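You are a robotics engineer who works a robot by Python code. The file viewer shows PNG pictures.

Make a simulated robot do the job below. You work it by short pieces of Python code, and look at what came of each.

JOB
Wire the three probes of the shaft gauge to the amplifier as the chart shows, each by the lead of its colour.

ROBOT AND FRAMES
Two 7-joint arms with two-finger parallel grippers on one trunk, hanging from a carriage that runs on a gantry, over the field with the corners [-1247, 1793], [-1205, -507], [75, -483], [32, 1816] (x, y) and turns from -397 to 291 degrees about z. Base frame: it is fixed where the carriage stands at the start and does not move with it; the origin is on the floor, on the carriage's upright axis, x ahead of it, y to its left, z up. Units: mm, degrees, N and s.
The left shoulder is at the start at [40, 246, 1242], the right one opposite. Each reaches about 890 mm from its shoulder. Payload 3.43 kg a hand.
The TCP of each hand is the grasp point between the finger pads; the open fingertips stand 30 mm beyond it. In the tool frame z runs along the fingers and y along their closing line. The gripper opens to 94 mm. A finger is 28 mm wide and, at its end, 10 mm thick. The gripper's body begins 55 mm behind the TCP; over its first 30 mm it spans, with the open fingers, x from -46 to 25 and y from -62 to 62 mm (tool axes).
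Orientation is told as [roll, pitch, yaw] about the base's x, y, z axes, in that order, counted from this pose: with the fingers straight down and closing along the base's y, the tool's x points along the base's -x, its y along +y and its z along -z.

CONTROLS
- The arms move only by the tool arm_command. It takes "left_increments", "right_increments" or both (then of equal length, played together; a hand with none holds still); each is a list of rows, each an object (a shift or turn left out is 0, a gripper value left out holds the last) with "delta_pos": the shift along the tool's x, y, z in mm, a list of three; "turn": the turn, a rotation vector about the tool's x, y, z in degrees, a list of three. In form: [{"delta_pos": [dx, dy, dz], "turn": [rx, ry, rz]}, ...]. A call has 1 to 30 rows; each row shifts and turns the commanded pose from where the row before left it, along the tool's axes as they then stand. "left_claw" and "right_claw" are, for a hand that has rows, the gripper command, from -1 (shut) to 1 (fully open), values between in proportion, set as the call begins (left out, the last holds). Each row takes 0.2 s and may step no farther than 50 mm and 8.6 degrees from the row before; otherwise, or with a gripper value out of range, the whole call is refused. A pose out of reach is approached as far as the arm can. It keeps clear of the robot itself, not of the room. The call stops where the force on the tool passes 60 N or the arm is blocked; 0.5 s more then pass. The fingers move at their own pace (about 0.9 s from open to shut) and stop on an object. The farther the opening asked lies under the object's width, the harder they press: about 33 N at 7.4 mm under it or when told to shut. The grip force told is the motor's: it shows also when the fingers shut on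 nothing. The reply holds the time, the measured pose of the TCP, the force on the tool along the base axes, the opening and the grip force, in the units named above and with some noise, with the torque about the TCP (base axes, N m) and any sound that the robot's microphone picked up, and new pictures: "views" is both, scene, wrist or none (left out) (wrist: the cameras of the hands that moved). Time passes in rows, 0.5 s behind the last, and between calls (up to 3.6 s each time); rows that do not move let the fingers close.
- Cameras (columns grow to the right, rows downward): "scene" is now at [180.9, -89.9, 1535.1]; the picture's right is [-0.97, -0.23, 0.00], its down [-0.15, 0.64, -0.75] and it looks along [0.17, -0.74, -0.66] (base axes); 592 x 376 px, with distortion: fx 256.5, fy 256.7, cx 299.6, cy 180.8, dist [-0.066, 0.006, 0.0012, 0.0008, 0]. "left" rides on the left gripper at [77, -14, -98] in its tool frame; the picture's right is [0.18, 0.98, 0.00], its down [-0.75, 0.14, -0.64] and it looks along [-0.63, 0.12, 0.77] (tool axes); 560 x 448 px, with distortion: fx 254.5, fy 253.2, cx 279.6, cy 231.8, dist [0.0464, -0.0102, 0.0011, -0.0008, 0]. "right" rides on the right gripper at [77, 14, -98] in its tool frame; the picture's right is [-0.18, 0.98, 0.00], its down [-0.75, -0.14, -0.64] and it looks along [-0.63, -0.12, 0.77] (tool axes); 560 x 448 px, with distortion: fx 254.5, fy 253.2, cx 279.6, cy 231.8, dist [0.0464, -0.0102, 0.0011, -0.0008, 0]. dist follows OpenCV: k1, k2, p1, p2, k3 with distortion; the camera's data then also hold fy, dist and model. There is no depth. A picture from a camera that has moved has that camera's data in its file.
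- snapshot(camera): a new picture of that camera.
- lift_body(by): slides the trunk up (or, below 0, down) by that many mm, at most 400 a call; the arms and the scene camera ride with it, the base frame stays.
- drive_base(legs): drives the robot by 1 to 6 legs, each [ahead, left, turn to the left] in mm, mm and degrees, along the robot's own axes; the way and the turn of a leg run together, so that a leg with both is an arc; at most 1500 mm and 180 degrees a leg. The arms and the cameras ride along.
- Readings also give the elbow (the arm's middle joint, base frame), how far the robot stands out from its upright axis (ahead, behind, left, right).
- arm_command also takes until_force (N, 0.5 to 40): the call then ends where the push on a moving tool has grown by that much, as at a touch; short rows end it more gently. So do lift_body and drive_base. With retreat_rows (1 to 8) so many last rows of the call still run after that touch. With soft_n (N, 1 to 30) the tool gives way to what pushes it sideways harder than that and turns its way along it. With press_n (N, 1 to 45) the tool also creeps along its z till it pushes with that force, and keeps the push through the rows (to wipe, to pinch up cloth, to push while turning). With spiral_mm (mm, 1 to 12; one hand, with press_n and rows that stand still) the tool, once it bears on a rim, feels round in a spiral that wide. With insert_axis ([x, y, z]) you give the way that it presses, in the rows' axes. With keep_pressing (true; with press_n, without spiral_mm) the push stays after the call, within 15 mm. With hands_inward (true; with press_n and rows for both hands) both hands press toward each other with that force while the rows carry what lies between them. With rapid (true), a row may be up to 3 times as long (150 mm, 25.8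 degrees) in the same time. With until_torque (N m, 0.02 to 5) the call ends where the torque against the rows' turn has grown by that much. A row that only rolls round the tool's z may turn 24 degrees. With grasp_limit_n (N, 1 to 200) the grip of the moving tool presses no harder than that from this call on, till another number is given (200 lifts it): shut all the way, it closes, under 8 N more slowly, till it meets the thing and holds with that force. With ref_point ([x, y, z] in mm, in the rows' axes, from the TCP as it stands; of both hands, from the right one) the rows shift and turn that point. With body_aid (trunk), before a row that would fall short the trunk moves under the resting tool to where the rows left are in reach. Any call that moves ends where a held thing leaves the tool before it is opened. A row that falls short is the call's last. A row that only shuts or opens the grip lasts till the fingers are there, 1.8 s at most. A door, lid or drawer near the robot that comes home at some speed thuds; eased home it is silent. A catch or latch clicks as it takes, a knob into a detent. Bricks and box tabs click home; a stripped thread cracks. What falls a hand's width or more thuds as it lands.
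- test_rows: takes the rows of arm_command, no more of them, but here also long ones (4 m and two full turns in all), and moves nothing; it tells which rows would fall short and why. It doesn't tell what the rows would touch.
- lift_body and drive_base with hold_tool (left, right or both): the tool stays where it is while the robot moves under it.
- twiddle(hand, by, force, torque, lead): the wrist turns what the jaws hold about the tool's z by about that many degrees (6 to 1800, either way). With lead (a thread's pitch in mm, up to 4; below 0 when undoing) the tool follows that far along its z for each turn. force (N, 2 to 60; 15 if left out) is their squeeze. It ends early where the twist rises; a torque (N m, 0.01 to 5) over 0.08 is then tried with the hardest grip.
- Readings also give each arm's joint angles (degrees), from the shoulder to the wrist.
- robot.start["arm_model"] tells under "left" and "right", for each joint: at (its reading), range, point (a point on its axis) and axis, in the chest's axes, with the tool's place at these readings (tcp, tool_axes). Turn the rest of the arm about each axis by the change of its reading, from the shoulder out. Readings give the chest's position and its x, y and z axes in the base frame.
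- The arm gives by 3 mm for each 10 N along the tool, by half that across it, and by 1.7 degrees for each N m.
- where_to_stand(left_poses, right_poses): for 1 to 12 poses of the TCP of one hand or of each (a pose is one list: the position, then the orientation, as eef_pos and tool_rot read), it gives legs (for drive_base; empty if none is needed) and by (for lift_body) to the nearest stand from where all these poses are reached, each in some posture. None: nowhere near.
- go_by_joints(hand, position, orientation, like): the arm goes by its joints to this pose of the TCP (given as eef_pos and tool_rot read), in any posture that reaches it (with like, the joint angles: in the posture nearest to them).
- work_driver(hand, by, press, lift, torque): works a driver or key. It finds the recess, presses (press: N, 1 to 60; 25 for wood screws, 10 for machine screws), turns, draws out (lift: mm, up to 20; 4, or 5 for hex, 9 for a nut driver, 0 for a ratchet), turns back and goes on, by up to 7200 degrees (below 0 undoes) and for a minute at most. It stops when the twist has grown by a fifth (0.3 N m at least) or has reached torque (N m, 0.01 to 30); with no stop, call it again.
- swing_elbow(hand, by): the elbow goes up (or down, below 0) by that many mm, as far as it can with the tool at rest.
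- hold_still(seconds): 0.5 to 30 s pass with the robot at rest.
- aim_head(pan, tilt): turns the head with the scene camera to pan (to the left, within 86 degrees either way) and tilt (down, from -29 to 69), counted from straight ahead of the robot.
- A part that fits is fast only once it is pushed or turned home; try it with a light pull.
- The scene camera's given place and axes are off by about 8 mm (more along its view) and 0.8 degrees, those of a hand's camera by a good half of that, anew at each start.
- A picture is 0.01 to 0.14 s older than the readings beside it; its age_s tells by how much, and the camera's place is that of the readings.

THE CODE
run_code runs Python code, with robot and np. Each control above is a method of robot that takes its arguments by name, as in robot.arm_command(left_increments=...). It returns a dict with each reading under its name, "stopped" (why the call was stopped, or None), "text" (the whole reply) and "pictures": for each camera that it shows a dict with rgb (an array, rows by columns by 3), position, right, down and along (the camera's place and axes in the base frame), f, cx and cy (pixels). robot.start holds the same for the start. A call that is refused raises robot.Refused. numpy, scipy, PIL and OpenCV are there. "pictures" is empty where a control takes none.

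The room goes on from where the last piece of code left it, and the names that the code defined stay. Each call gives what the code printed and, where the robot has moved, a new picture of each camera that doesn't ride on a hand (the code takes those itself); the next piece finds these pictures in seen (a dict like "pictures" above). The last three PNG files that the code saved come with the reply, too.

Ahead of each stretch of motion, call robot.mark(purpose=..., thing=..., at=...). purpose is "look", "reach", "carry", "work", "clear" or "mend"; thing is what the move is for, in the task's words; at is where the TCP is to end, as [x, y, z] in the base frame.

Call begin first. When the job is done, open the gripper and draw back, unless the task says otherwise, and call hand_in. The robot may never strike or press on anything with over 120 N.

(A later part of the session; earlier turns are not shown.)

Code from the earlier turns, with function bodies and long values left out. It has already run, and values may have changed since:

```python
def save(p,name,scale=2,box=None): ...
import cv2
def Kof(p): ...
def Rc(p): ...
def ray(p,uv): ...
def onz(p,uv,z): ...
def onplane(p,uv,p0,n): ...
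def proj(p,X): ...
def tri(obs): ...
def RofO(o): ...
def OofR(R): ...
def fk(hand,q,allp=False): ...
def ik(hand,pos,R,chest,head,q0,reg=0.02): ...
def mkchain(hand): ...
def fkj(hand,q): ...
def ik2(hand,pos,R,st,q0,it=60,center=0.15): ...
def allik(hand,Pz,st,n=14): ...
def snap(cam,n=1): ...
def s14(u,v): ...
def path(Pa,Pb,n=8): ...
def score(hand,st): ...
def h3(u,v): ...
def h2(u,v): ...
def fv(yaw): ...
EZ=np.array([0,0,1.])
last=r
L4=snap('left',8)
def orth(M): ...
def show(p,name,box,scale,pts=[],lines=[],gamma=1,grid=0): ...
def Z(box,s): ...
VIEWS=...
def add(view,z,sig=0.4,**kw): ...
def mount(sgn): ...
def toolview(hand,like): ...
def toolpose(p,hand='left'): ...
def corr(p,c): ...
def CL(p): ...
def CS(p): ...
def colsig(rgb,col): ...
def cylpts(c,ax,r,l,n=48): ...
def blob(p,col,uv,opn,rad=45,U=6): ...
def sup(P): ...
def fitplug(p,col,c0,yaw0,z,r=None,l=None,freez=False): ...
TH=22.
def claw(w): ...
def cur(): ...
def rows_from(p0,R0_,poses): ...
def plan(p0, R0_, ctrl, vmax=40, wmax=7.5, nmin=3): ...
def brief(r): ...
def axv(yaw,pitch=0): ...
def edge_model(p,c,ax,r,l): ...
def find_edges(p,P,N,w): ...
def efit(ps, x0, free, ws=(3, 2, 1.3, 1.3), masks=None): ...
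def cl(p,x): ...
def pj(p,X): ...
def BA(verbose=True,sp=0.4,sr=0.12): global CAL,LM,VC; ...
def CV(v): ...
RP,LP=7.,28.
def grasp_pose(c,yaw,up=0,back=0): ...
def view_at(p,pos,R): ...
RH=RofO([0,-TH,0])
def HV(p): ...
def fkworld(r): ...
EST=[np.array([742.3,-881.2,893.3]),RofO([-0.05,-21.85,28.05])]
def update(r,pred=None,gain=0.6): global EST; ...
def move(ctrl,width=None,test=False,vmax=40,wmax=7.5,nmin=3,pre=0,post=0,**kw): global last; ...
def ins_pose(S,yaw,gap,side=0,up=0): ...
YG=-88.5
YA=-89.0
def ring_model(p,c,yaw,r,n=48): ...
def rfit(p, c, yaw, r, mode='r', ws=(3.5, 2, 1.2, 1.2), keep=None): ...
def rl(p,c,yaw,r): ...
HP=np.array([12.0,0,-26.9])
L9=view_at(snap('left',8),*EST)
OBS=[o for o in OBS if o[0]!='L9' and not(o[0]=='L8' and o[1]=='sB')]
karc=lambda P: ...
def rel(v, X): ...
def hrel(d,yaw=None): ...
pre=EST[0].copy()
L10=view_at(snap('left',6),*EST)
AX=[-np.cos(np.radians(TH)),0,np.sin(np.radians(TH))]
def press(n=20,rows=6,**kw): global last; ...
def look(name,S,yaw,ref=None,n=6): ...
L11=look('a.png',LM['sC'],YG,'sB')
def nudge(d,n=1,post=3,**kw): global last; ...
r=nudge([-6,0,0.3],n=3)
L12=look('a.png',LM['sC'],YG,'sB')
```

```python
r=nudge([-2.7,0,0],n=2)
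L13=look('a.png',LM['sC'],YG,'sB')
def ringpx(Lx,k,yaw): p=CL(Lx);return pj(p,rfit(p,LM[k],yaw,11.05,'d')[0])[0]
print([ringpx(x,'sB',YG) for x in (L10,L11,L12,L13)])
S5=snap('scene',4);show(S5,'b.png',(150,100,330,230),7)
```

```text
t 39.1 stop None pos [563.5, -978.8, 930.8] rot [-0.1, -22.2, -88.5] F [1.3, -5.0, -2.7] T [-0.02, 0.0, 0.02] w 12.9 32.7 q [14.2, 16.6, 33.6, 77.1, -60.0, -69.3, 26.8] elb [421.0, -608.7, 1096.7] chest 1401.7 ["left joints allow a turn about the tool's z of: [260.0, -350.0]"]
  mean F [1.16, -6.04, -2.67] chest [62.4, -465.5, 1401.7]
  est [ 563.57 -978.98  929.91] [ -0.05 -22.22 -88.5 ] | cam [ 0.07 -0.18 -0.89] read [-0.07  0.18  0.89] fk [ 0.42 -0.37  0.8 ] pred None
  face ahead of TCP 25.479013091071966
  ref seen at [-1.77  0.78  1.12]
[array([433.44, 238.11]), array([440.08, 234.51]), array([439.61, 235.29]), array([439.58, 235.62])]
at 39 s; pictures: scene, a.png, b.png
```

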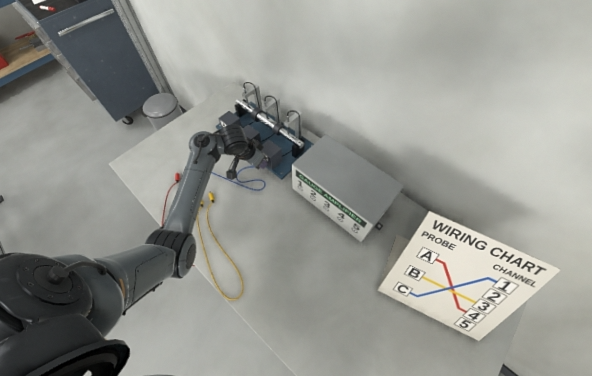

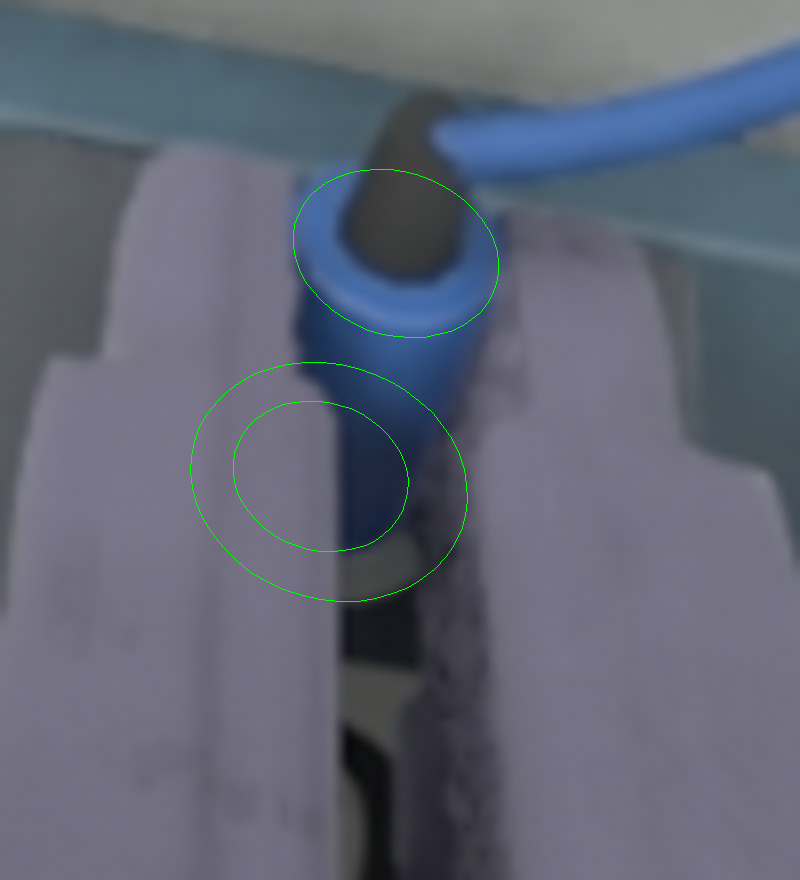

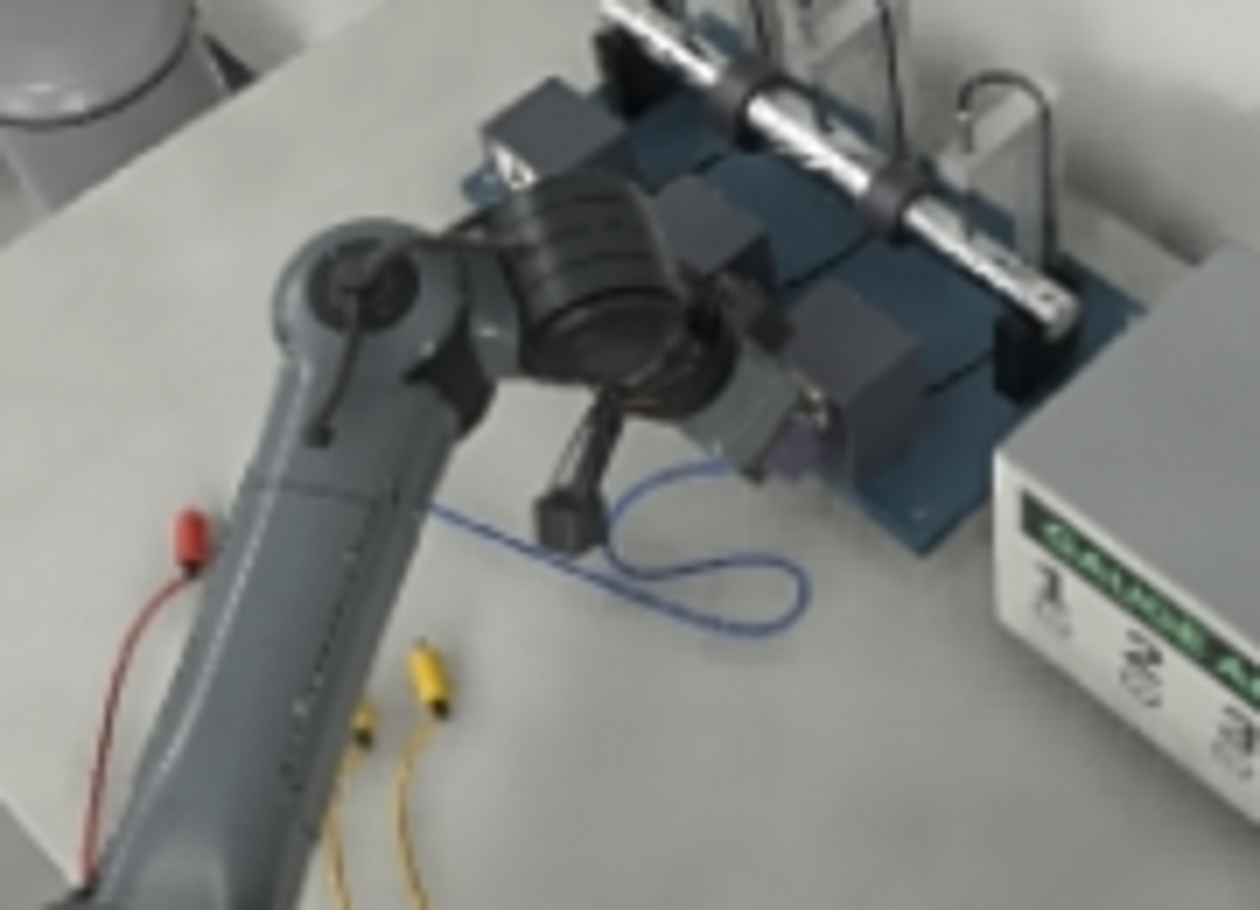

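```python
def grasp_pose(c,yaw,up=0,back=0): return np.r_[c-(13.8+back)*fv(yaw)+(27.0+up)*EZ,0,-TH,yaw]
ZP=866.3
EST[0]=EST[0]-2.2*fv(YG);EST[1]=RofO([0.05,-21.9,-88.55])
c=np.array([728,-846,ZP]);yaw=28
p0=EST[0];G=grasp_pose(c,yaw,up=42,back=6)
ctrl=[np.r_[p0-22*fv(YG)+45*EZ,0,-TH,YG],np.r_[650,-885,985,0,-TH,-25],G]
if move(ctrl,test=True):
    robot.mark(purpose='clear',thing='blue plug in probe C',at=p0.tolist())
    r=robot.arm_command(left_increments=[{'delta_pos':[0,0,0]}],left_claw=claw(27));brief(r)
    La=view_at(snap('left',4),*EST)
    robot.mark(purpose='reach',thing='second plug of the blue lead',at=grasp_pose(c,yaw)[:3].tolist())
    r=move(ctrl)
    L14=view_at(snap('left',6),*EST);p=CL(L14)
    show(La,'a.png',(240,150,340,260),7,gamma=0.7)
    show(L14,'b.png',(0,0,560,300),3,lines=cl(p,np.r_[c,yaw,0,RP,LP]))
```

```text
20 every row is in reach
t 40.8 stop None pos [563.4, -978.9, 930.8] rot [-0.1, -22.2, -88.5] F [-0.6, -0.7, 0.0] T [0.0, 0.0, -0.03] w 27.2 0.0 q [14.3, 16.6, 33.4, 76.9, -59.9, -69.2, 26.7] elb [424.7, -608.4, 1097.2] chest 1401.8 ["left joints allow a turn about the tool's z of: [260.0, -350.0]"]
t 45.0 stop None pos [710.7, -855.4, 934.8] rot [-0.1, -21.9, 27.9] F [-0.2, 0.1, -0.6] T [0.02, 0.02, -0.01] w 27.2 0.0 q [7.4, 27.4, 24.3, 76.2, -8.7, -94.5, 96.8] elb [475.8, -571.6, 1112.2] chest 1401.8 ["left joints allow a turn about the tool's z of: [340.0, -160.0]"]
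  est [ 710.81 -855.49  933.98] [ -0.1  -21.99  27.93] | cam [ 0.25 -0.19 -1.48] read [-0.11  0.09  0.82] fk [-0.52 -0.16  0.63] pred [-0.29  0.19  1.32]
at 45 s; pictures: scene, a.png, b.png
```

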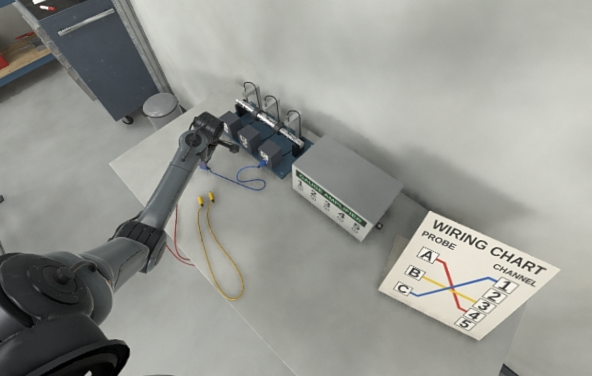

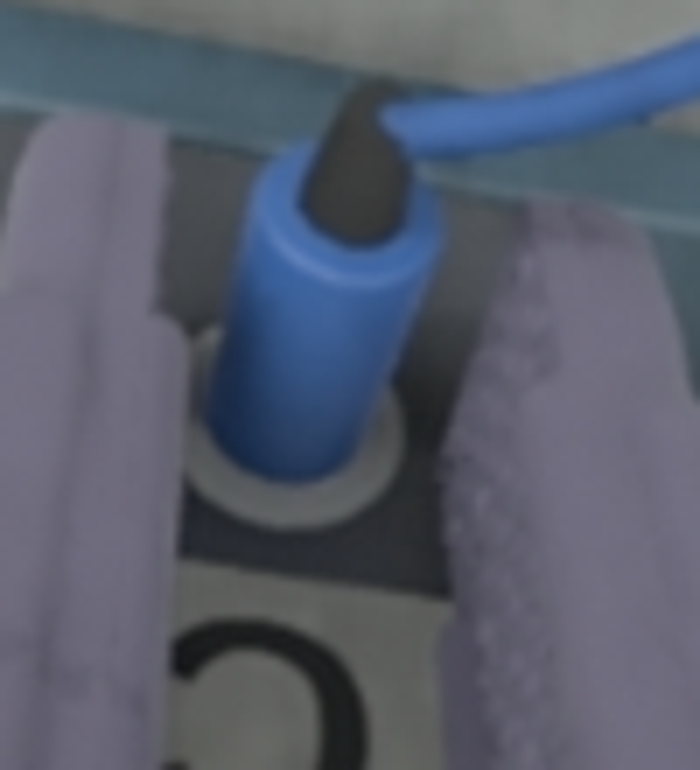

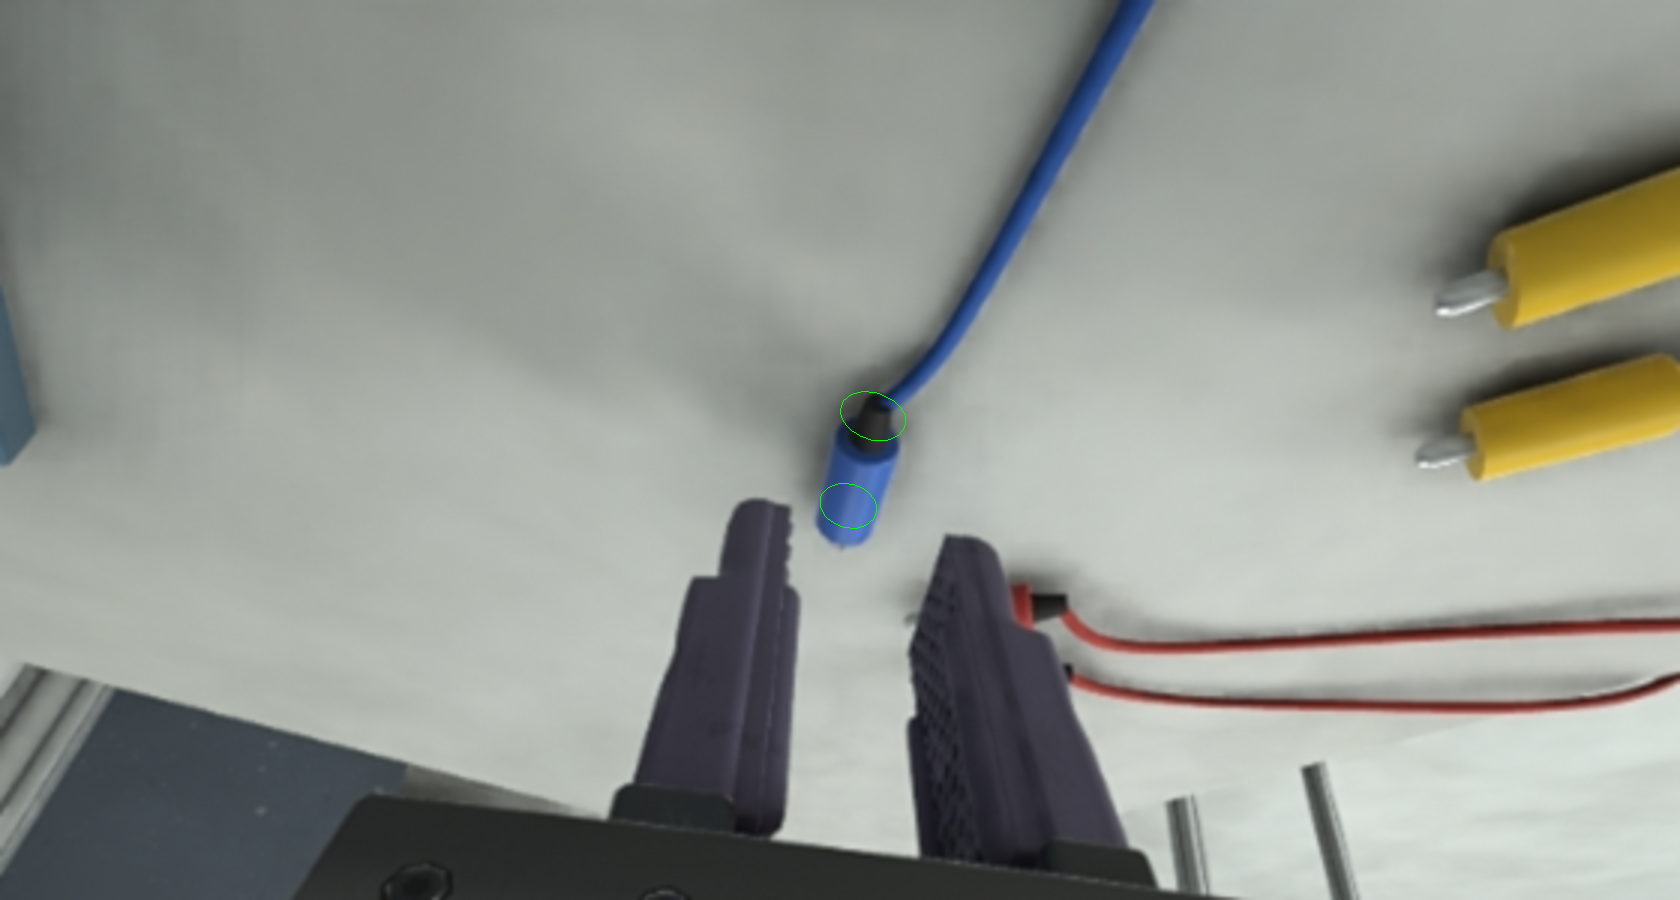

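```python
def findplug(Lx,c0,yaw0):
    p=CL(Lx)
    x,e,n=efit([p],np.r_[c0[:2],ZP,yaw0,0,RP,LP],[0,1,3],ws=(4,3,2,1.3,1.3));print('plug on bench',x[:4],round(e,2),n)
    x2,e,n=efit([p],x,[0,1,2,3]);print('  free height',x2[:4],round(e,2),n)
    return x
def straddle(name):
    Lx=view_at(snap('left',6),*EST);h=HV(Lx)
    x,e,n=efit([h],[13.8,0,-27,0,0,RP,LP],[0,1,2,3],ws=(4,3,2,1.3,1.3));print('plug in hand frame',x[:4],round(e,2),n)
    x2,e,n=efit([h],np.r_[x[:2]-(ZP-EST[0][2]-x[2])*np.array([1.35,0.2]),ZP-EST[0][2],x[3:]],[0,1,3]);print('  at known height',x2[:4],round(e,2),n)
    show(Lx,name,(220,130,350,250),7,lines=cl(h,x),gamma=0.8);return Lx,x,x2
x=findplug(L14,LM['b2'],28.5)
c=(x[:3]+LM['b2'])/2;yaw=x[3]
assert np.linalg.norm(x[:3]-LM['b2'])<4 and abs(yaw-28)<3
G=grasp_pose(c,yaw)
r=move([grasp_pose(c,yaw,up=18),G],vmax=14)
L15,x,x2=straddle('a.png')
```

```text
plug on bench [ 733.92 -842.52  866.3    28.08] 0.21 33
  free height [ 733.66 -842.73  866.61   28.12] 0.21 33
t 46.4 stop None pos [722.3, -848.1, 893.6] rot [0.0, -22.0, 28.3] F [-0.1, 0.1, -0.6] T [-0.02, -0.03, 0.03] w 27.2 0.1 q [7.7, 28.1, 22.8, 68.8, -7.3, -87.8, 96.9] elb [479.3, -571.9, 1116.0] chest 1401.8 ["left joints allow a turn about the tool's z of: [360.0, -250.0]"]
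  est [ 722.5  -849.    893.64] [ -0.04 -22.02  28.21] | cam [0.44 0.02 0.72] read [-0.2   0.9  -0.04] fk [-0.7   0.21  0.87] pred [-0.12 -0.46 -0.34]
plug in hand frame [ 13.25   0.04 -28.2   -0.15] 0.39 33
  at known height [ 11.96  -0.14 -27.34  -0.16] 0.4 33
at 46 s; pictures: scene, a.png
```

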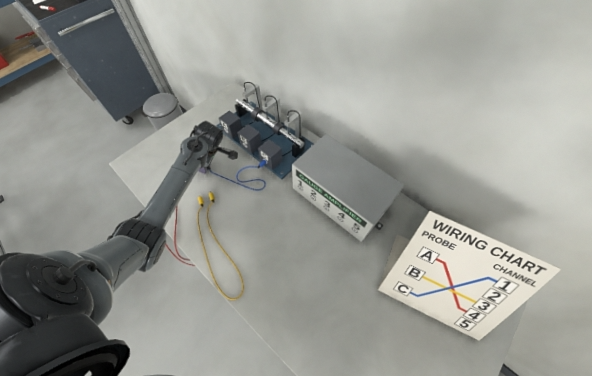

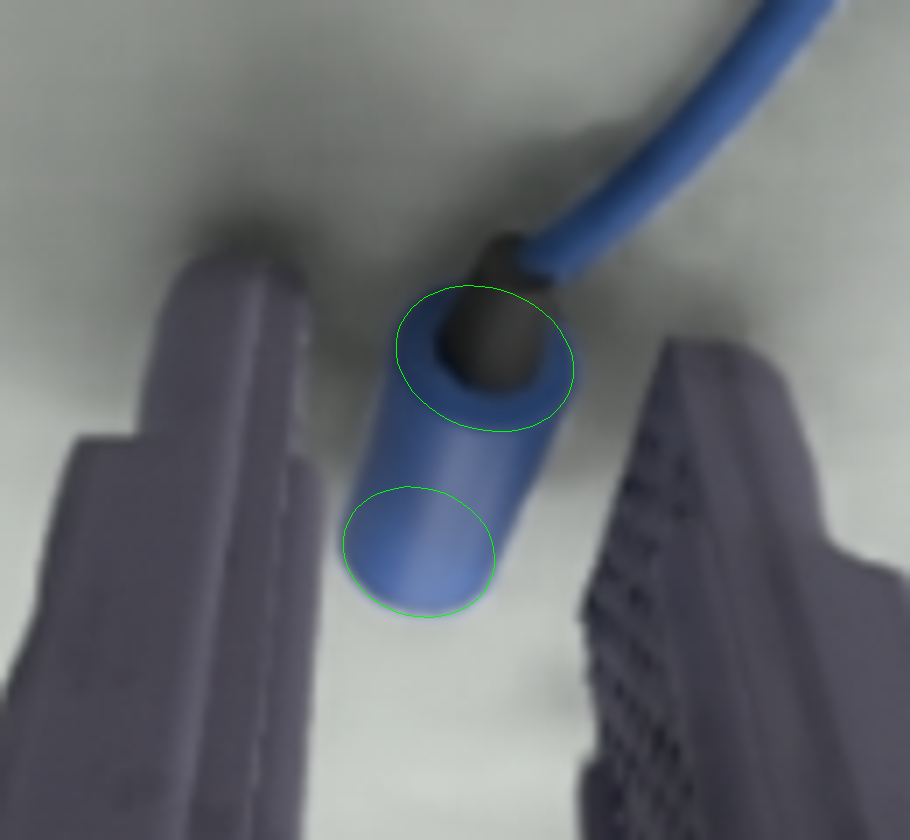

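```python
def grip(d):
    r=move([hrel(d)],width=0,nmin=1,post=1)
    Lx=view_at(snap('left',4),*EST);return Lx
L16=grip([-1.2,0,-0.4])
assert 11.5<last['left_grip_width']<14.5
HP=np.array([13.4,0,-27.2])
p0=EST[0];S=LM['s1']
ctrl=[np.r_[p0+[0,5,50],0,-TH,22],np.r_[560,-825,960,0,-TH,-55],ins_pose(S,YA,85,side=5,up=10),ins_pose(S,YA,8)]
if move(ctrl,test=True):
    robot.mark(purpose='carry',thing='blue lead, second plug, to channel 1',at=ins_pose(S,YA,-10)[:3].tolist())
    r=move(ctrl)
    L17=look('a.png',S,YA,'s2',8);p=CL(L17)
    show(L17,'b.png',(0,0,560,330),3,lines=[rl(p,LM[k],YA,11) for k in ('s2','s3','s4')])
```

```text
t 47.3 stop None pos [720.9, -849.6, 895.7] rot [0.0, -22.0, 28.3] F [-0.5, 0.1, 0.6] T [-0.02, -0.01, -0.02] w 13.5 33.9 q [7.8, 28.1, 22.6, 68.8, -7.2, -87.8, 97.0] elb [479.3, -571.9, 1116.0] chest 1401.8 ["left joints allow a turn about the tool's z of: [360.0, -250.0]"]
  est [ 721.44 -849.52  894.27] [ -0.06 -22.02  28.29] | cam [0.53 0.19 0.64] read [-0.54 -0.08  1.43] fk [-0.35 -0.44  0.5 ] pred [ 0.01 -0.06 -1.03]
23 every row is in reach
t 52.3 stop None pos [395.1, -964.1, 930.0] rot [-0.5, -21.8, -88.8] F [0.3, 0.6, -0.7] T [0.0, 0.02, 0.02] w 13.5 33.3 q [4.7, 7.0, 17.0, 96.2, -54.4, -75.8, 39.9] elb [358.2, -560.6, 1073.7] chest 1402.0 ["left joints allow a turn about the tool's z of: [280.0, -190.0]"]
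  est [ 395.43 -964.3   929.29] [ -0.39 -21.85 -88.88] | cam [-0.16 -0.77 -1.07] read [-0.33  0.2   0.71] fk [0.76 0.35 0.69] pred [0.99 1.15 0.72]
  face ahead of TCP 44.27125552638274
  ref seen at [ -4.66 -21.33 -12.02]
at 52 s; pictures: scene, a.png, b.png
```

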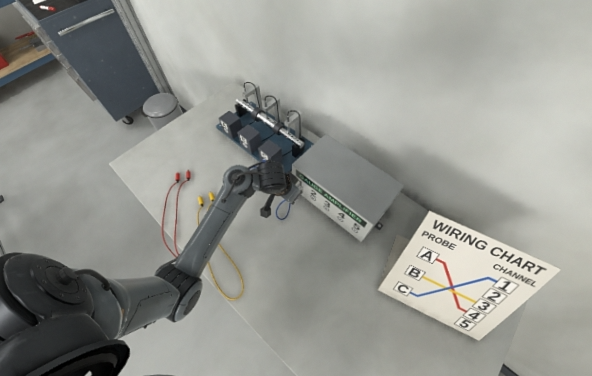

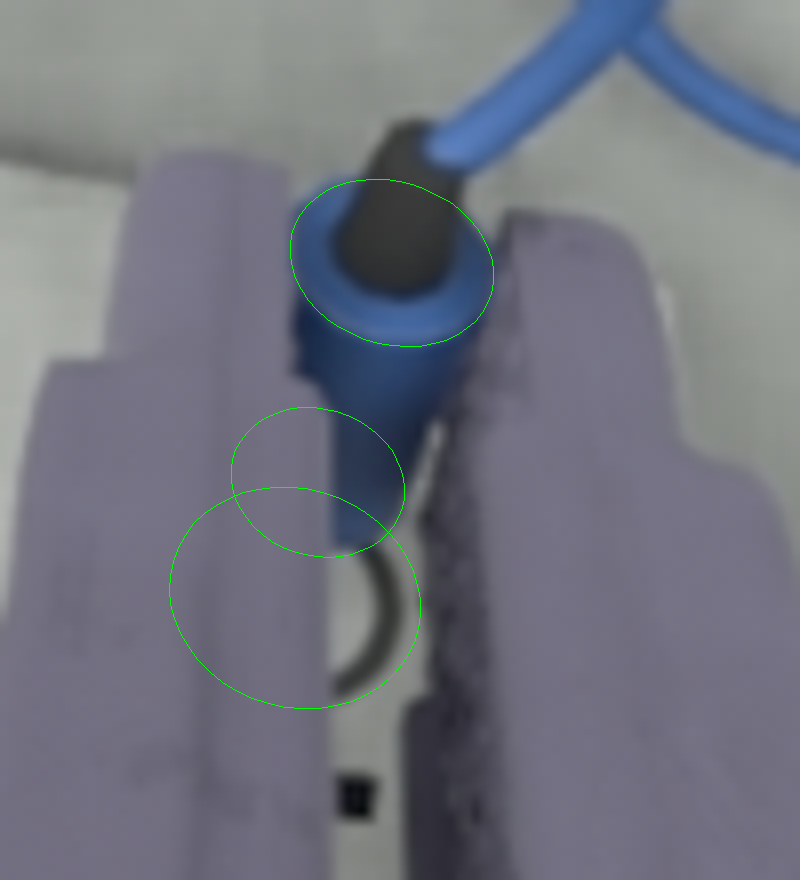

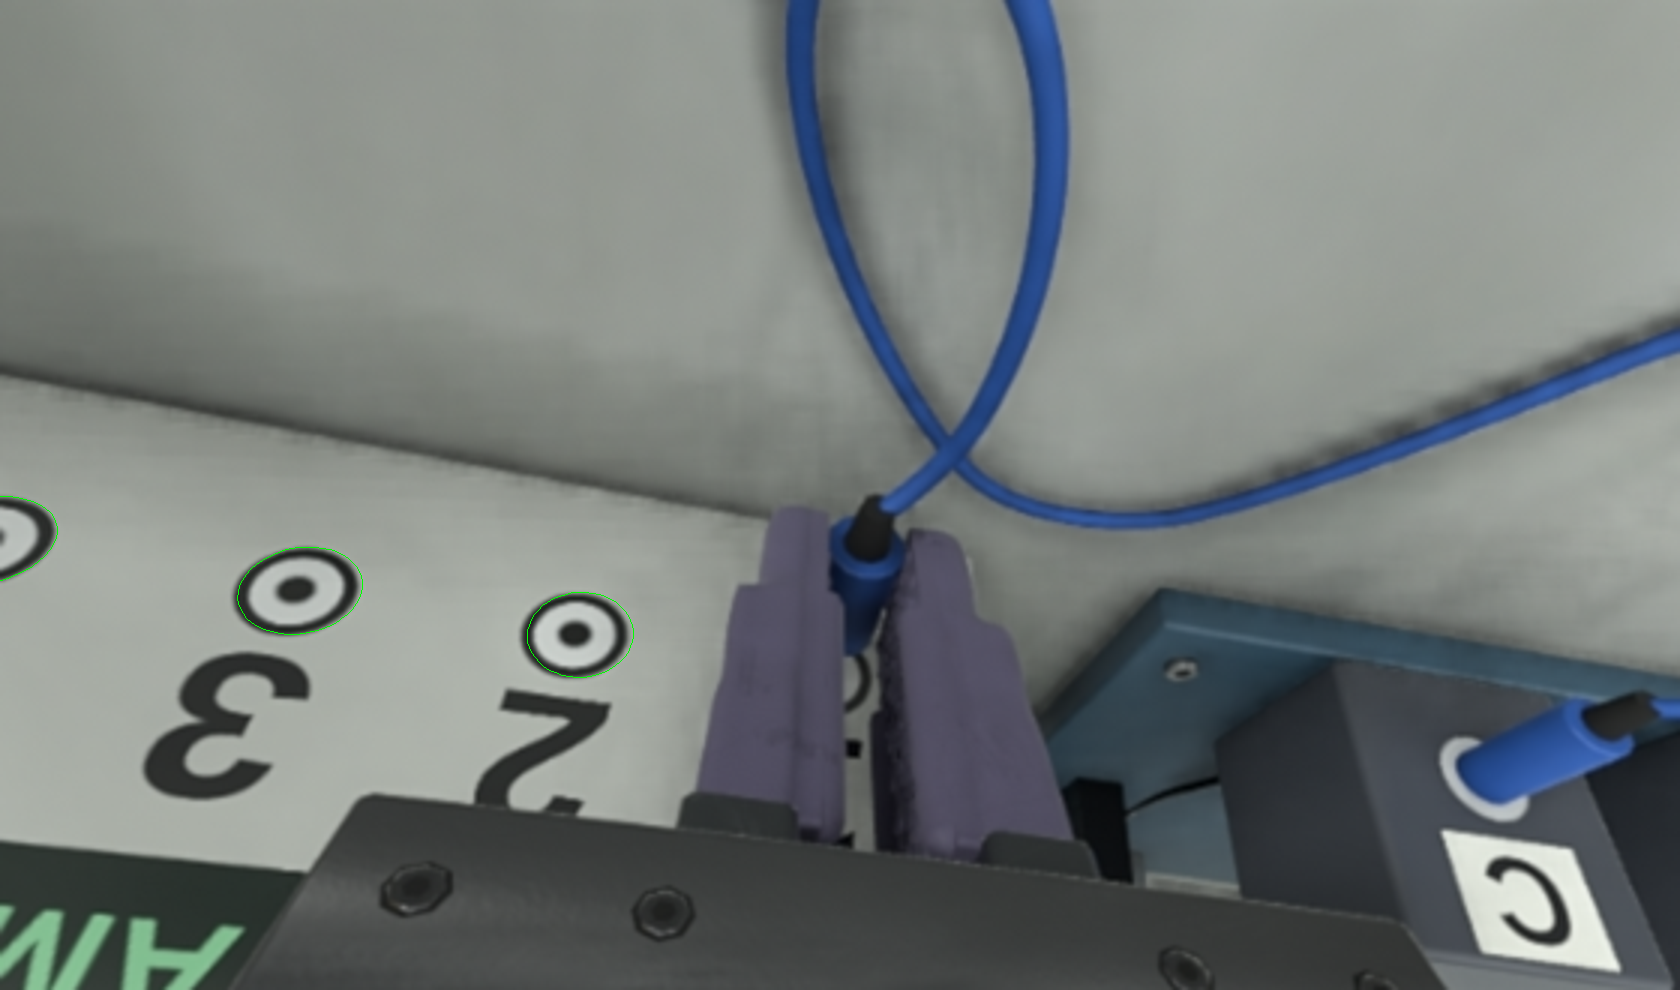

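```python
def ampring(p,k,uv=None,keep=None,mode='r',off=None):
    c0=LM[k] if off is None else LM[k]+off
    if uv is not None: c0=onplane(p,uv,LM[k],fv(YA))
    if keep is None: c0=rfit(p,c0,YA,3.1,'n',ws=(3,1.5,1))[0]
    return rfit(p,c0,YA,11.05,mode,ws=(1.2,1,1),keep=keep)
p=CL(L17);VIEWS['L17']=(L17,'left');OBS=[o for o in OBS if o[0]!='L17'];ls=[];cs={}
for k in ('s2','s3'):
    c_,r_,e,n=ampring(p,k);print(k,c_,r_,e,n);OBS.append(('L17',k,pj(p,c_)[0],0.2));ls.append(rl(p,c_,YA,r_));cs[k]=c_
c_,r_,e,n=ampring(p,'s4',keep=lambda P:P[:,0]>2,mode='n',off=2*cs['s3']-cs['s2']-LM['s4']);print('s4',c_,e,n);OBS.append(('L17','s4',pj(p,c_)[0],0.4))
c_,r_,e,n=ampring(p,'s1',keep=lambda P:(P[:,0]>282.5)&(P[:,1]>218.5),mode='n',off=2*cs['s2']-cs['s3']-LM['s1']);print('s1',c_,e,n);OBS.append(('L17','s1',pj(p,c_)[0],0.3));ls.append(rl(p,c_,YA,r_))
add('L17',Z((0,0),3),sig=0.6,scr=(1182,671))
EXTRA=[lambda G:(G('s1')[2]-G('sC')[2])/1.0]
s=BA(verbose=('sA','sB','sC','s1','s2','s3','s4','b1','y1','y2'),sp=0.6)
print('socket in hand frame',rel('L17',LM['s1']))
# plug shift in the fingers against the first, well-aimed plug
def bootpx(Lx):
    a=np.asarray(Lx['rgb'],float)[170:192,276:304];g=cv2.resize(a.max(2),None,fx=8,fy=8,interpolation=cv2.INTER_CUBIC)
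    return g
show(L17,'a.png',(240,150,340,260),8,lines=ls+cl(HV(L17),np.r_[HP,0,0,RP,LP]),gamma=0.6)
show(L9,'b.png',(240,150,340,260),8,lines=cl(HV(L17),np.r_[HP,0,0,RP,LP]),gamma=0.6)
```

```text
s2 [  340.08 -1009.4    903.36] 10.859522615638136 0.08992892743799855 48
s3 [  284.6  -1010.27   903.31] 10.8293131727351 0.07984306633854175 48
s4 [  228.98 -1011.14   903.29] 0.09298102402067979 18
s1 [  395.64 -1008.53   903.34] 0.04936518615061588 12
rms 0.5000201704978932 max 2.335397153810032 pad half 13.67086903665385
{'scene': array([ 3.69,  2.85, 15.06, -0.87,  0.35, -0.86]), 'left': array([-4.06, -0.74,  0.46, -0.29,  0.41, -0.34]), 'right': array([-0.62,  2.57,  0.48, -0.3 , -0.01,  0.27])} [0.41 0.45 0.49 0.15 0.14 0.1 ]
b1 [ 751.87 -876.83  866.33] [0.63 0.5  0.71]
s1 [  396.49 -1008.6    903.21] [0.6  0.82 0.71]
s2 [  340.68 -1009.55   903.21] [0.56 0.81 0.71]
s3 [  284.91 -1010.52   903.2 ] [0.59 0.86 0.71]
s4 [  229.07 -1011.47   903.21] [0.67 0.94 0.72]
sA [ 784.34 -999.72  903.63] [0.96 0.62 0.62]
sB [  674.4  -1002.39   903.62] [0.68 0.6  0.63]
sC [  564.67 -1004.9    903.61] [0.52 0.73 0.62]
y1 [ 629.36 -752.33  866.3 ] [1.05 0.94 0.77]
y2 [ 615.09 -788.6   866.32] [1.28 1.27 0.77]
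L6 [-0.15 -0.15 -0.02  0.02 -0.02 -0.  ]
L9 [ 0.08  0.5  -0.12 -0.06  0.02 -0.02]
L17 [ 0.58  0.02 -0.3   0.    0.07 -0.02]
socket in hand frame [ 44.77  -0.27 -26.06]
at 52 s; pictures: a.png, b.png
```

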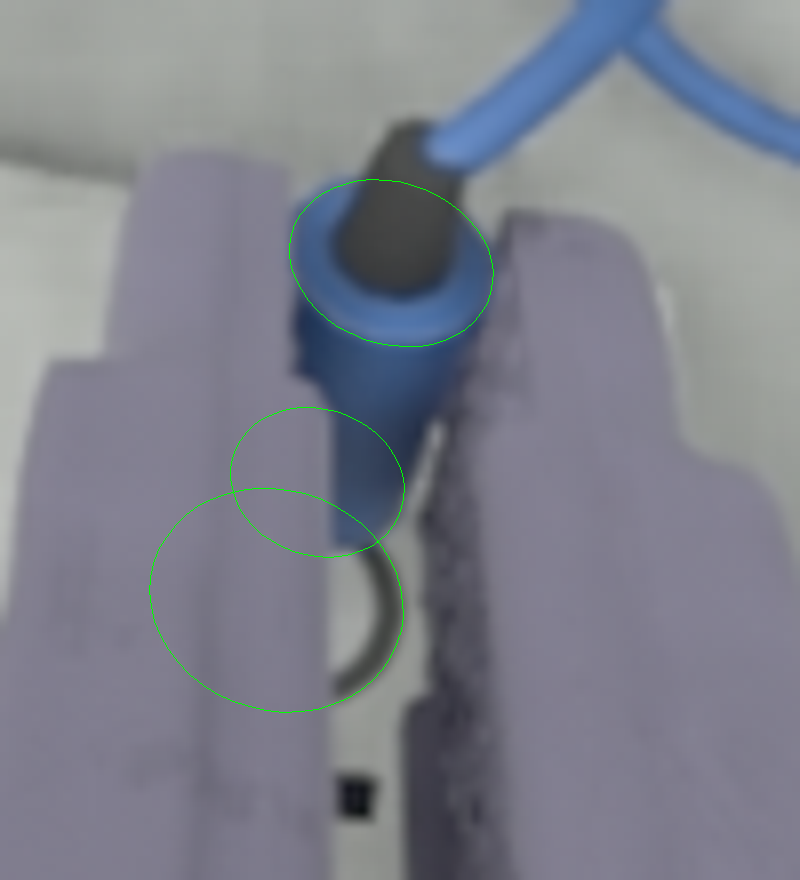

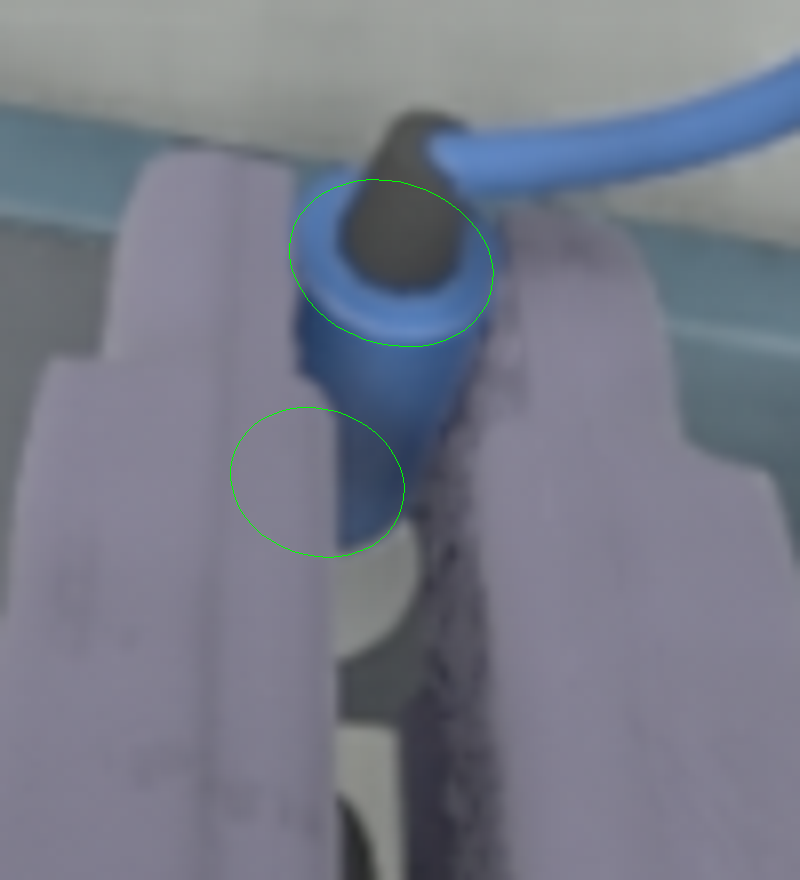

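```python
def insert(face,dl,du,thing):
    global pre
    gap=face-(HP[0]+24);pre=EST[0].copy();yaw=OofR(EST[1])[2]
    robot.mark(purpose='work',thing=thing,at=hrel([gap+10,dl,du])[:3].tolist())
    r=move([hrel([gap*0.4,dl,du]),hrel([gap*0.9,dl,du]),hrel([gap+6,dl,du])],vmax=3,until_force=8)
    depth=(EST[0]-pre)@fv(yaw)-gap;print('  pin depth',depth)
    if depth>2.5 or not r['stopped'] and abs(r['left_force'][1])<5:
        r=press(18,rows=5);print('  pin depth',(EST[0]-pre)@fv(yaw)-gap)
    return r
HP=np.array([13.6,0,-28.0])
r=insert(44.8,-0.35,2.0,'blue plug into channel 1')
L18=look('a.png',LM['s1'],YA)
```

```text
t 54.0 stop None pos [396.4, -974.5, 932.2] rot [0.0, -21.9, -89.3] F [-1.8, 5.6, 3.2] T [0.05, 0.06, -0.06] w 13.5 33.1 q [6.5, 7.7, 15.8, 94.5, -53.4, -75.9, 39.6] elb [364.0, -570.3, 1076.4] chest 1401.7 ["left joints allow a turn about the tool's z of: [280.0, -200.0]"]
  est [ 395.74 -976.18  931.51] [ -0.24 -21.84 -89.04] | cam [ 0.15  0.96 -0.24] read [0.66 1.68 0.69] fk [0.27 1.24 1.14] pred [-0.4  -1.32 -0.22]
  pin depth 4.688084857850221
t 55.3 stop None pos [396.1, -981.4, 933.1] rot [-0.1, -21.6, -89.2] F [0.6, 11.2, 3.4] T [0.12, 0.01, -0.01] w 13.5 33.2 q [7.6, 8.1, 15.2, 93.2, -52.8, -76.0, 39.5] elb [364.0, -578.3, 1074.7] chest 1401.6 ["left joints allow a turn about the tool's z of: [280.0, -190.0]", 'heard: snap']
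  est [ 395.84 -981.52  932.33] [ -0.08 -21.64 -89.18] | cam [-0.26 -0.12 -0.77] read [0.26 0.12 0.77] fk [0.93 0.68 0.39] pred None
  pin depth 10.029305654170635
  face ahead of TCP 27.08543351438303
at 55 s; pictures: scene, a.png
```

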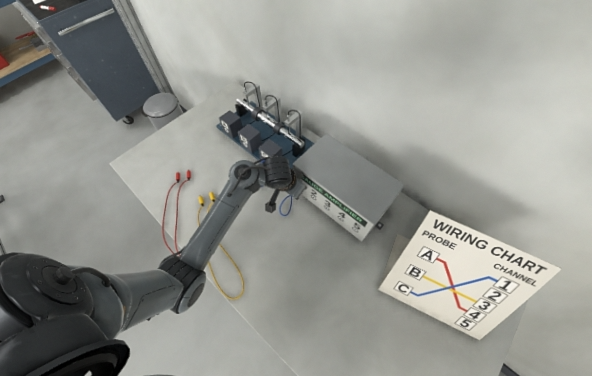

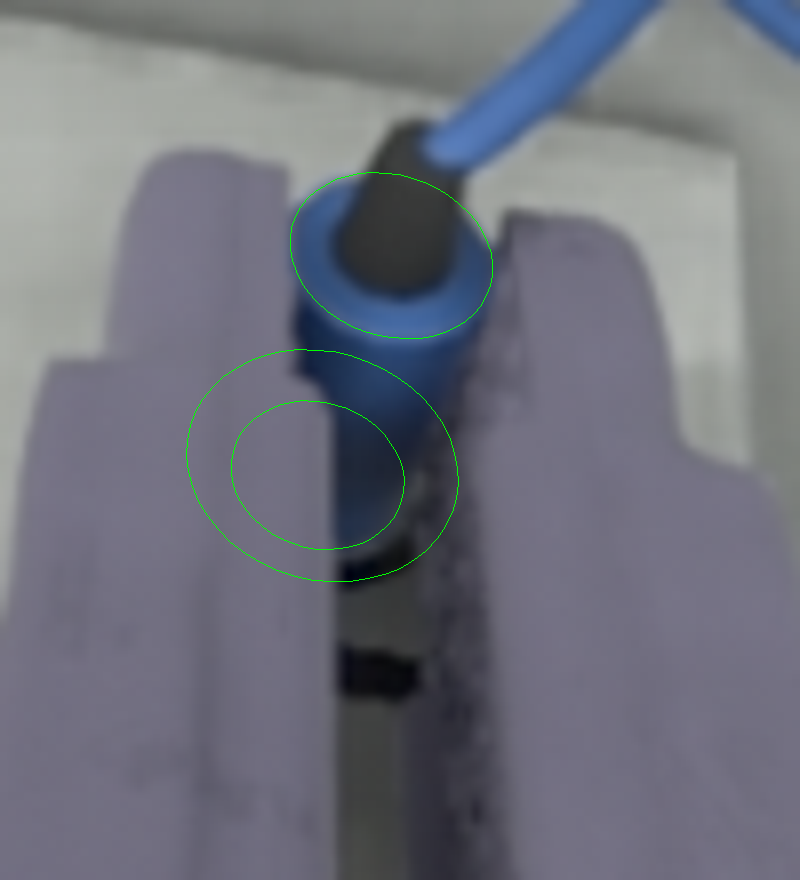

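```python
def pull(thing,target=4.5,k=2.3):
    robot.mark(purpose='work',thing=thing,at=hrel([-0.5,0,0])[:3].tolist())
    p0=EST[0].copy();F=last['left_force'][1]
    r=nudge([-(F+target)/k,0,0],n=3)
    F=r['left_mean force'][1]
    if F>-2: r=nudge([-(F+target)/2.7,0,0],n=1)
    print('  moved',EST[0]-p0);return r
r=pull('light pull on the blue plug in channel 1')
L19=look('a.png',LM['s1'],YA)
S6=snap('scene',4);show(S6,'b.png',(150,130,380,310),6,pts=proj(CS(S6),[LM[k] for k in ('y1','y2','r1','r2')]))
p=CL(L14)
for k in ('y1','y2'):
    for Lx in (L14,L4):
        p=CL(Lx);P,N=edge_model(p,LM[k],fv(-22),RP,LP)
        print(k,efit([p],np.r_[LM[k],-22,0,RP,LP],[0,1,3],masks=[(P[:,0]<555)&(P[:,1]>3)]))
```

```text
t 56.5 stop None pos [396.1, -981.1, 932.8] rot [-0.1, -22.1, -89.0] F [-0.3, -3.4, -2.8] T [-0.05, -0.01, 0.0] w 13.5 32.8 q [6.7, 8.4, 14.9, 93.8, -52.2, -75.1, 39.5] elb [367.5, -575.5, 1075.7] chest 1401.7 ["left joints allow a turn about the tool's z of: [280.0, -190.0]"]
  mean F [0.32, -3.49, -1.33] chest [63.7, -464.7, 1401.7]
  est [ 395.87 -981.09  932.45] [ -0.13 -22.14 -89.02] | cam [-0.23  0.01 -0.35] read [ 0.23 -0.01  0.35] fk [ 0.94  1.8  -0.88] pred None
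  moved [0.04 0.44 0.12]
  face ahead of TCP 27.520907894645774
y1 (array([ 629.18, -752.26,  866.3 ,  -20.94,    0.  ,    7.  ,   28.  ]), np.float64(0.5600055925454515), 20)
y1 (array([ 630.01, -751.78,  866.3 ,  -22.11,    0.  ,    7.  ,   28.  ]), np.float64(0.37913401839264077), 13)
y2 (array([ 614.68, -788.47,  866.32,  -23.18,    0.  ,    7.  ,   28.  ]), np.float64(0.3125815825527717), 11)
y2 (array([ 615.7 , -786.5 ,  866.32,  -19.93,    0.  ,    7.  ,   28.  ]), np.float64(0.41774002410970607), 7)
at 57 s; pictures: scene, a.png, b.png
```

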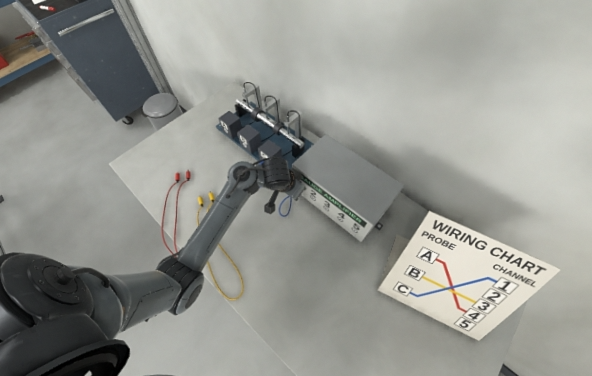

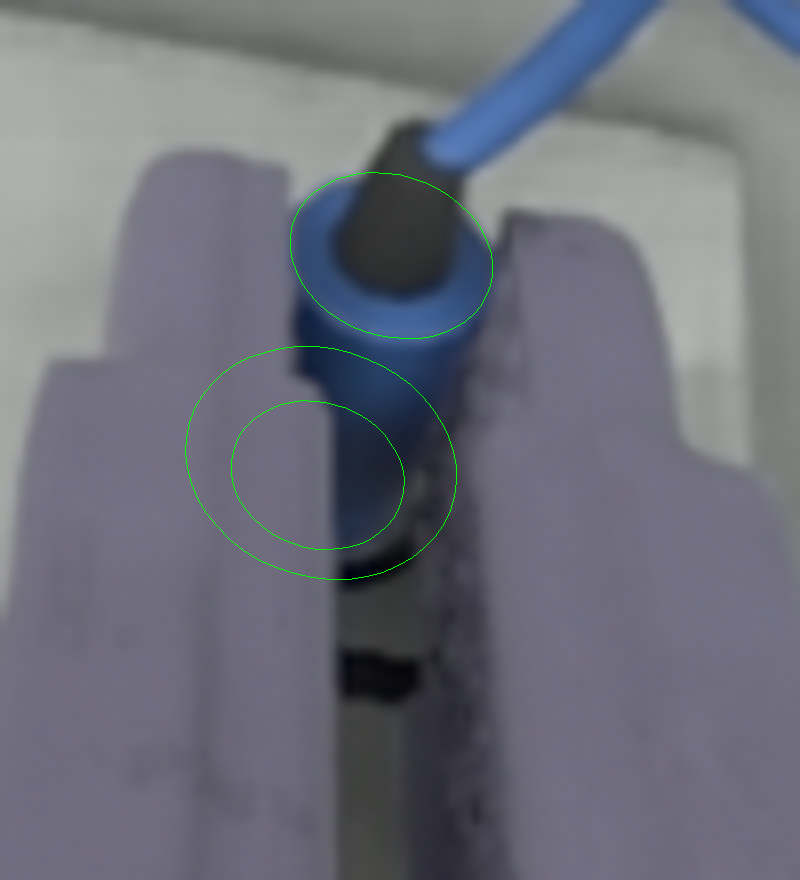

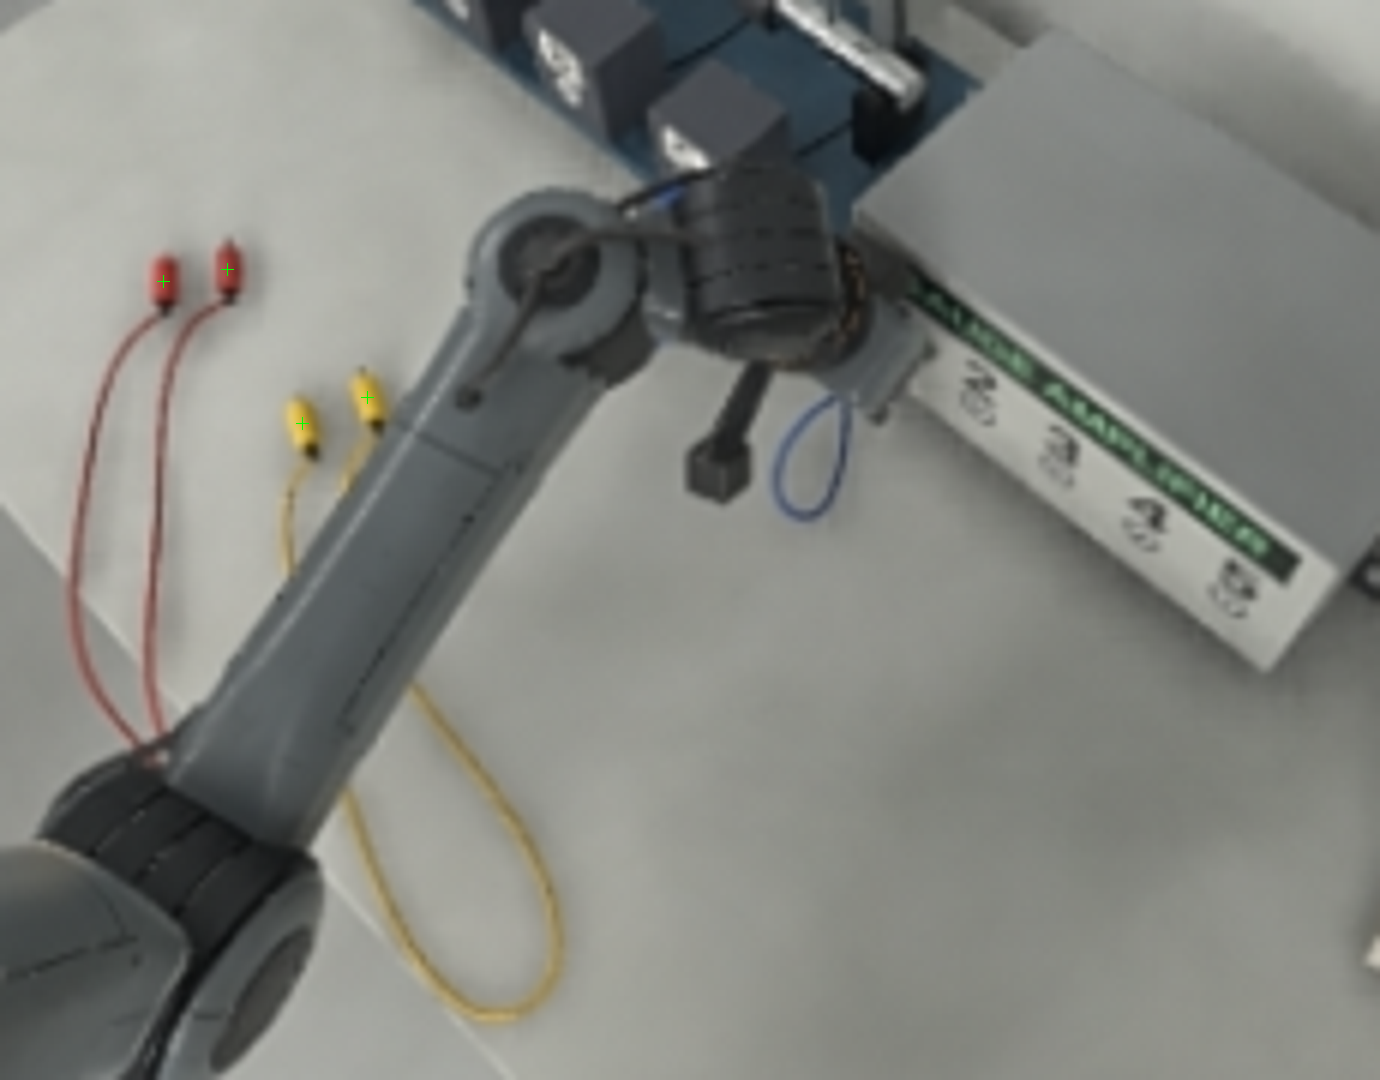

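```python
def release(thing,name):
    global last
    robot.mark(purpose='clear',thing=thing,at=EST[0].tolist())
    last=robot.arm_command(left_increments=[{'delta_pos':[0,0,0]}],left_claw=claw(27));brief(last);update(last,EST,0.5)
    La=view_at(snap('left',4),*EST);show(La,name,(240,150,340,260),6,gamma=0.7);return La
def grasp_pose(c,yaw,up=0,back=0): return np.r_[c-(14.2+back)*fv(yaw)+(27.0+up)*EZ,0,-TH,yaw]
c=np.array([614.9,-788.4,ZP]);yaw=-22.5
p0=EST[0];G=grasp_pose(c,yaw,up=36,back=4)
ctrl=[np.r_[p0-24*fv(YA)+55*EZ,0,-TH,YA],np.r_[510,-830,985,0,-TH,-45],G]
if move(ctrl,test=True):
    La=release('blue plug in channel 1','a.png')
    robot.mark(purpose='reach',thing='first plug of the yellow lead',at=grasp_pose(c,yaw)[:3].tolist())
    r=move(ctrl)
    L20=view_at(snap('left',6),*EST);x=findplug(L20,c,yaw)
    show(L20,'b.png',(150,60,450,260),5,lines=cl(CL(L20),x))
```

```text
15 every row is in reach
t 57.3 stop None pos [396.7, -978.4, 933.1] rot [-0.1, -22.1, -89.0] F [-0.9, 0.2, 0.0] T [-0.02, -0.02, 0.0] w 27.6 0.1 q [6.5, 8.3, 15.2, 94.1, -52.4, -75.1, 39.5] elb [365.2, -572.0, 1071.4] chest 1401.8 ["left joints allow a turn about the tool's z of: [280.0, -190.0]"]
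  est [ 396.41 -979.91  932.15] [ -0.12 -22.18 -89.02] | cam [ 0.78  0.85 -1.53] read [0.29 1.51 0.95] fk [ 1.43  2.37 -0.13] pred [-0.53 -1.18  0.29]
t 60.7 stop None pos [597.6, -779.8, 930.2] rot [0.3, -22.0, -22.7] F [-0.2, 0.0, -0.4] T [0.01, 0.01, 0.0] w 27.6 0.0 q [-15.9, 9.4, 36.9, 110.1, -36.4, -83.0, 72.1] elb [383.0, -434.9, 1075.1] chest 1401.7 ["left joints allow a turn about the tool's z of: [340.0, -230.0]"]
  est [ 598.02 -779.93  929.68] [  0.27 -22.02 -22.66] | cam [ 0.38  0.63 -0.33] read [-0.42  0.13  0.52] fk [0.71 1.44 0.05] pred [ 0.07 -1.51 -0.38]
plug on bench [ 613.22 -788.76  866.3   -20.91] 0.54 30
  free height [ 601.72 -784.97  876.32  -23.25] 0.37 31
at 61 s; pictures: scene, a.png, b.png
```

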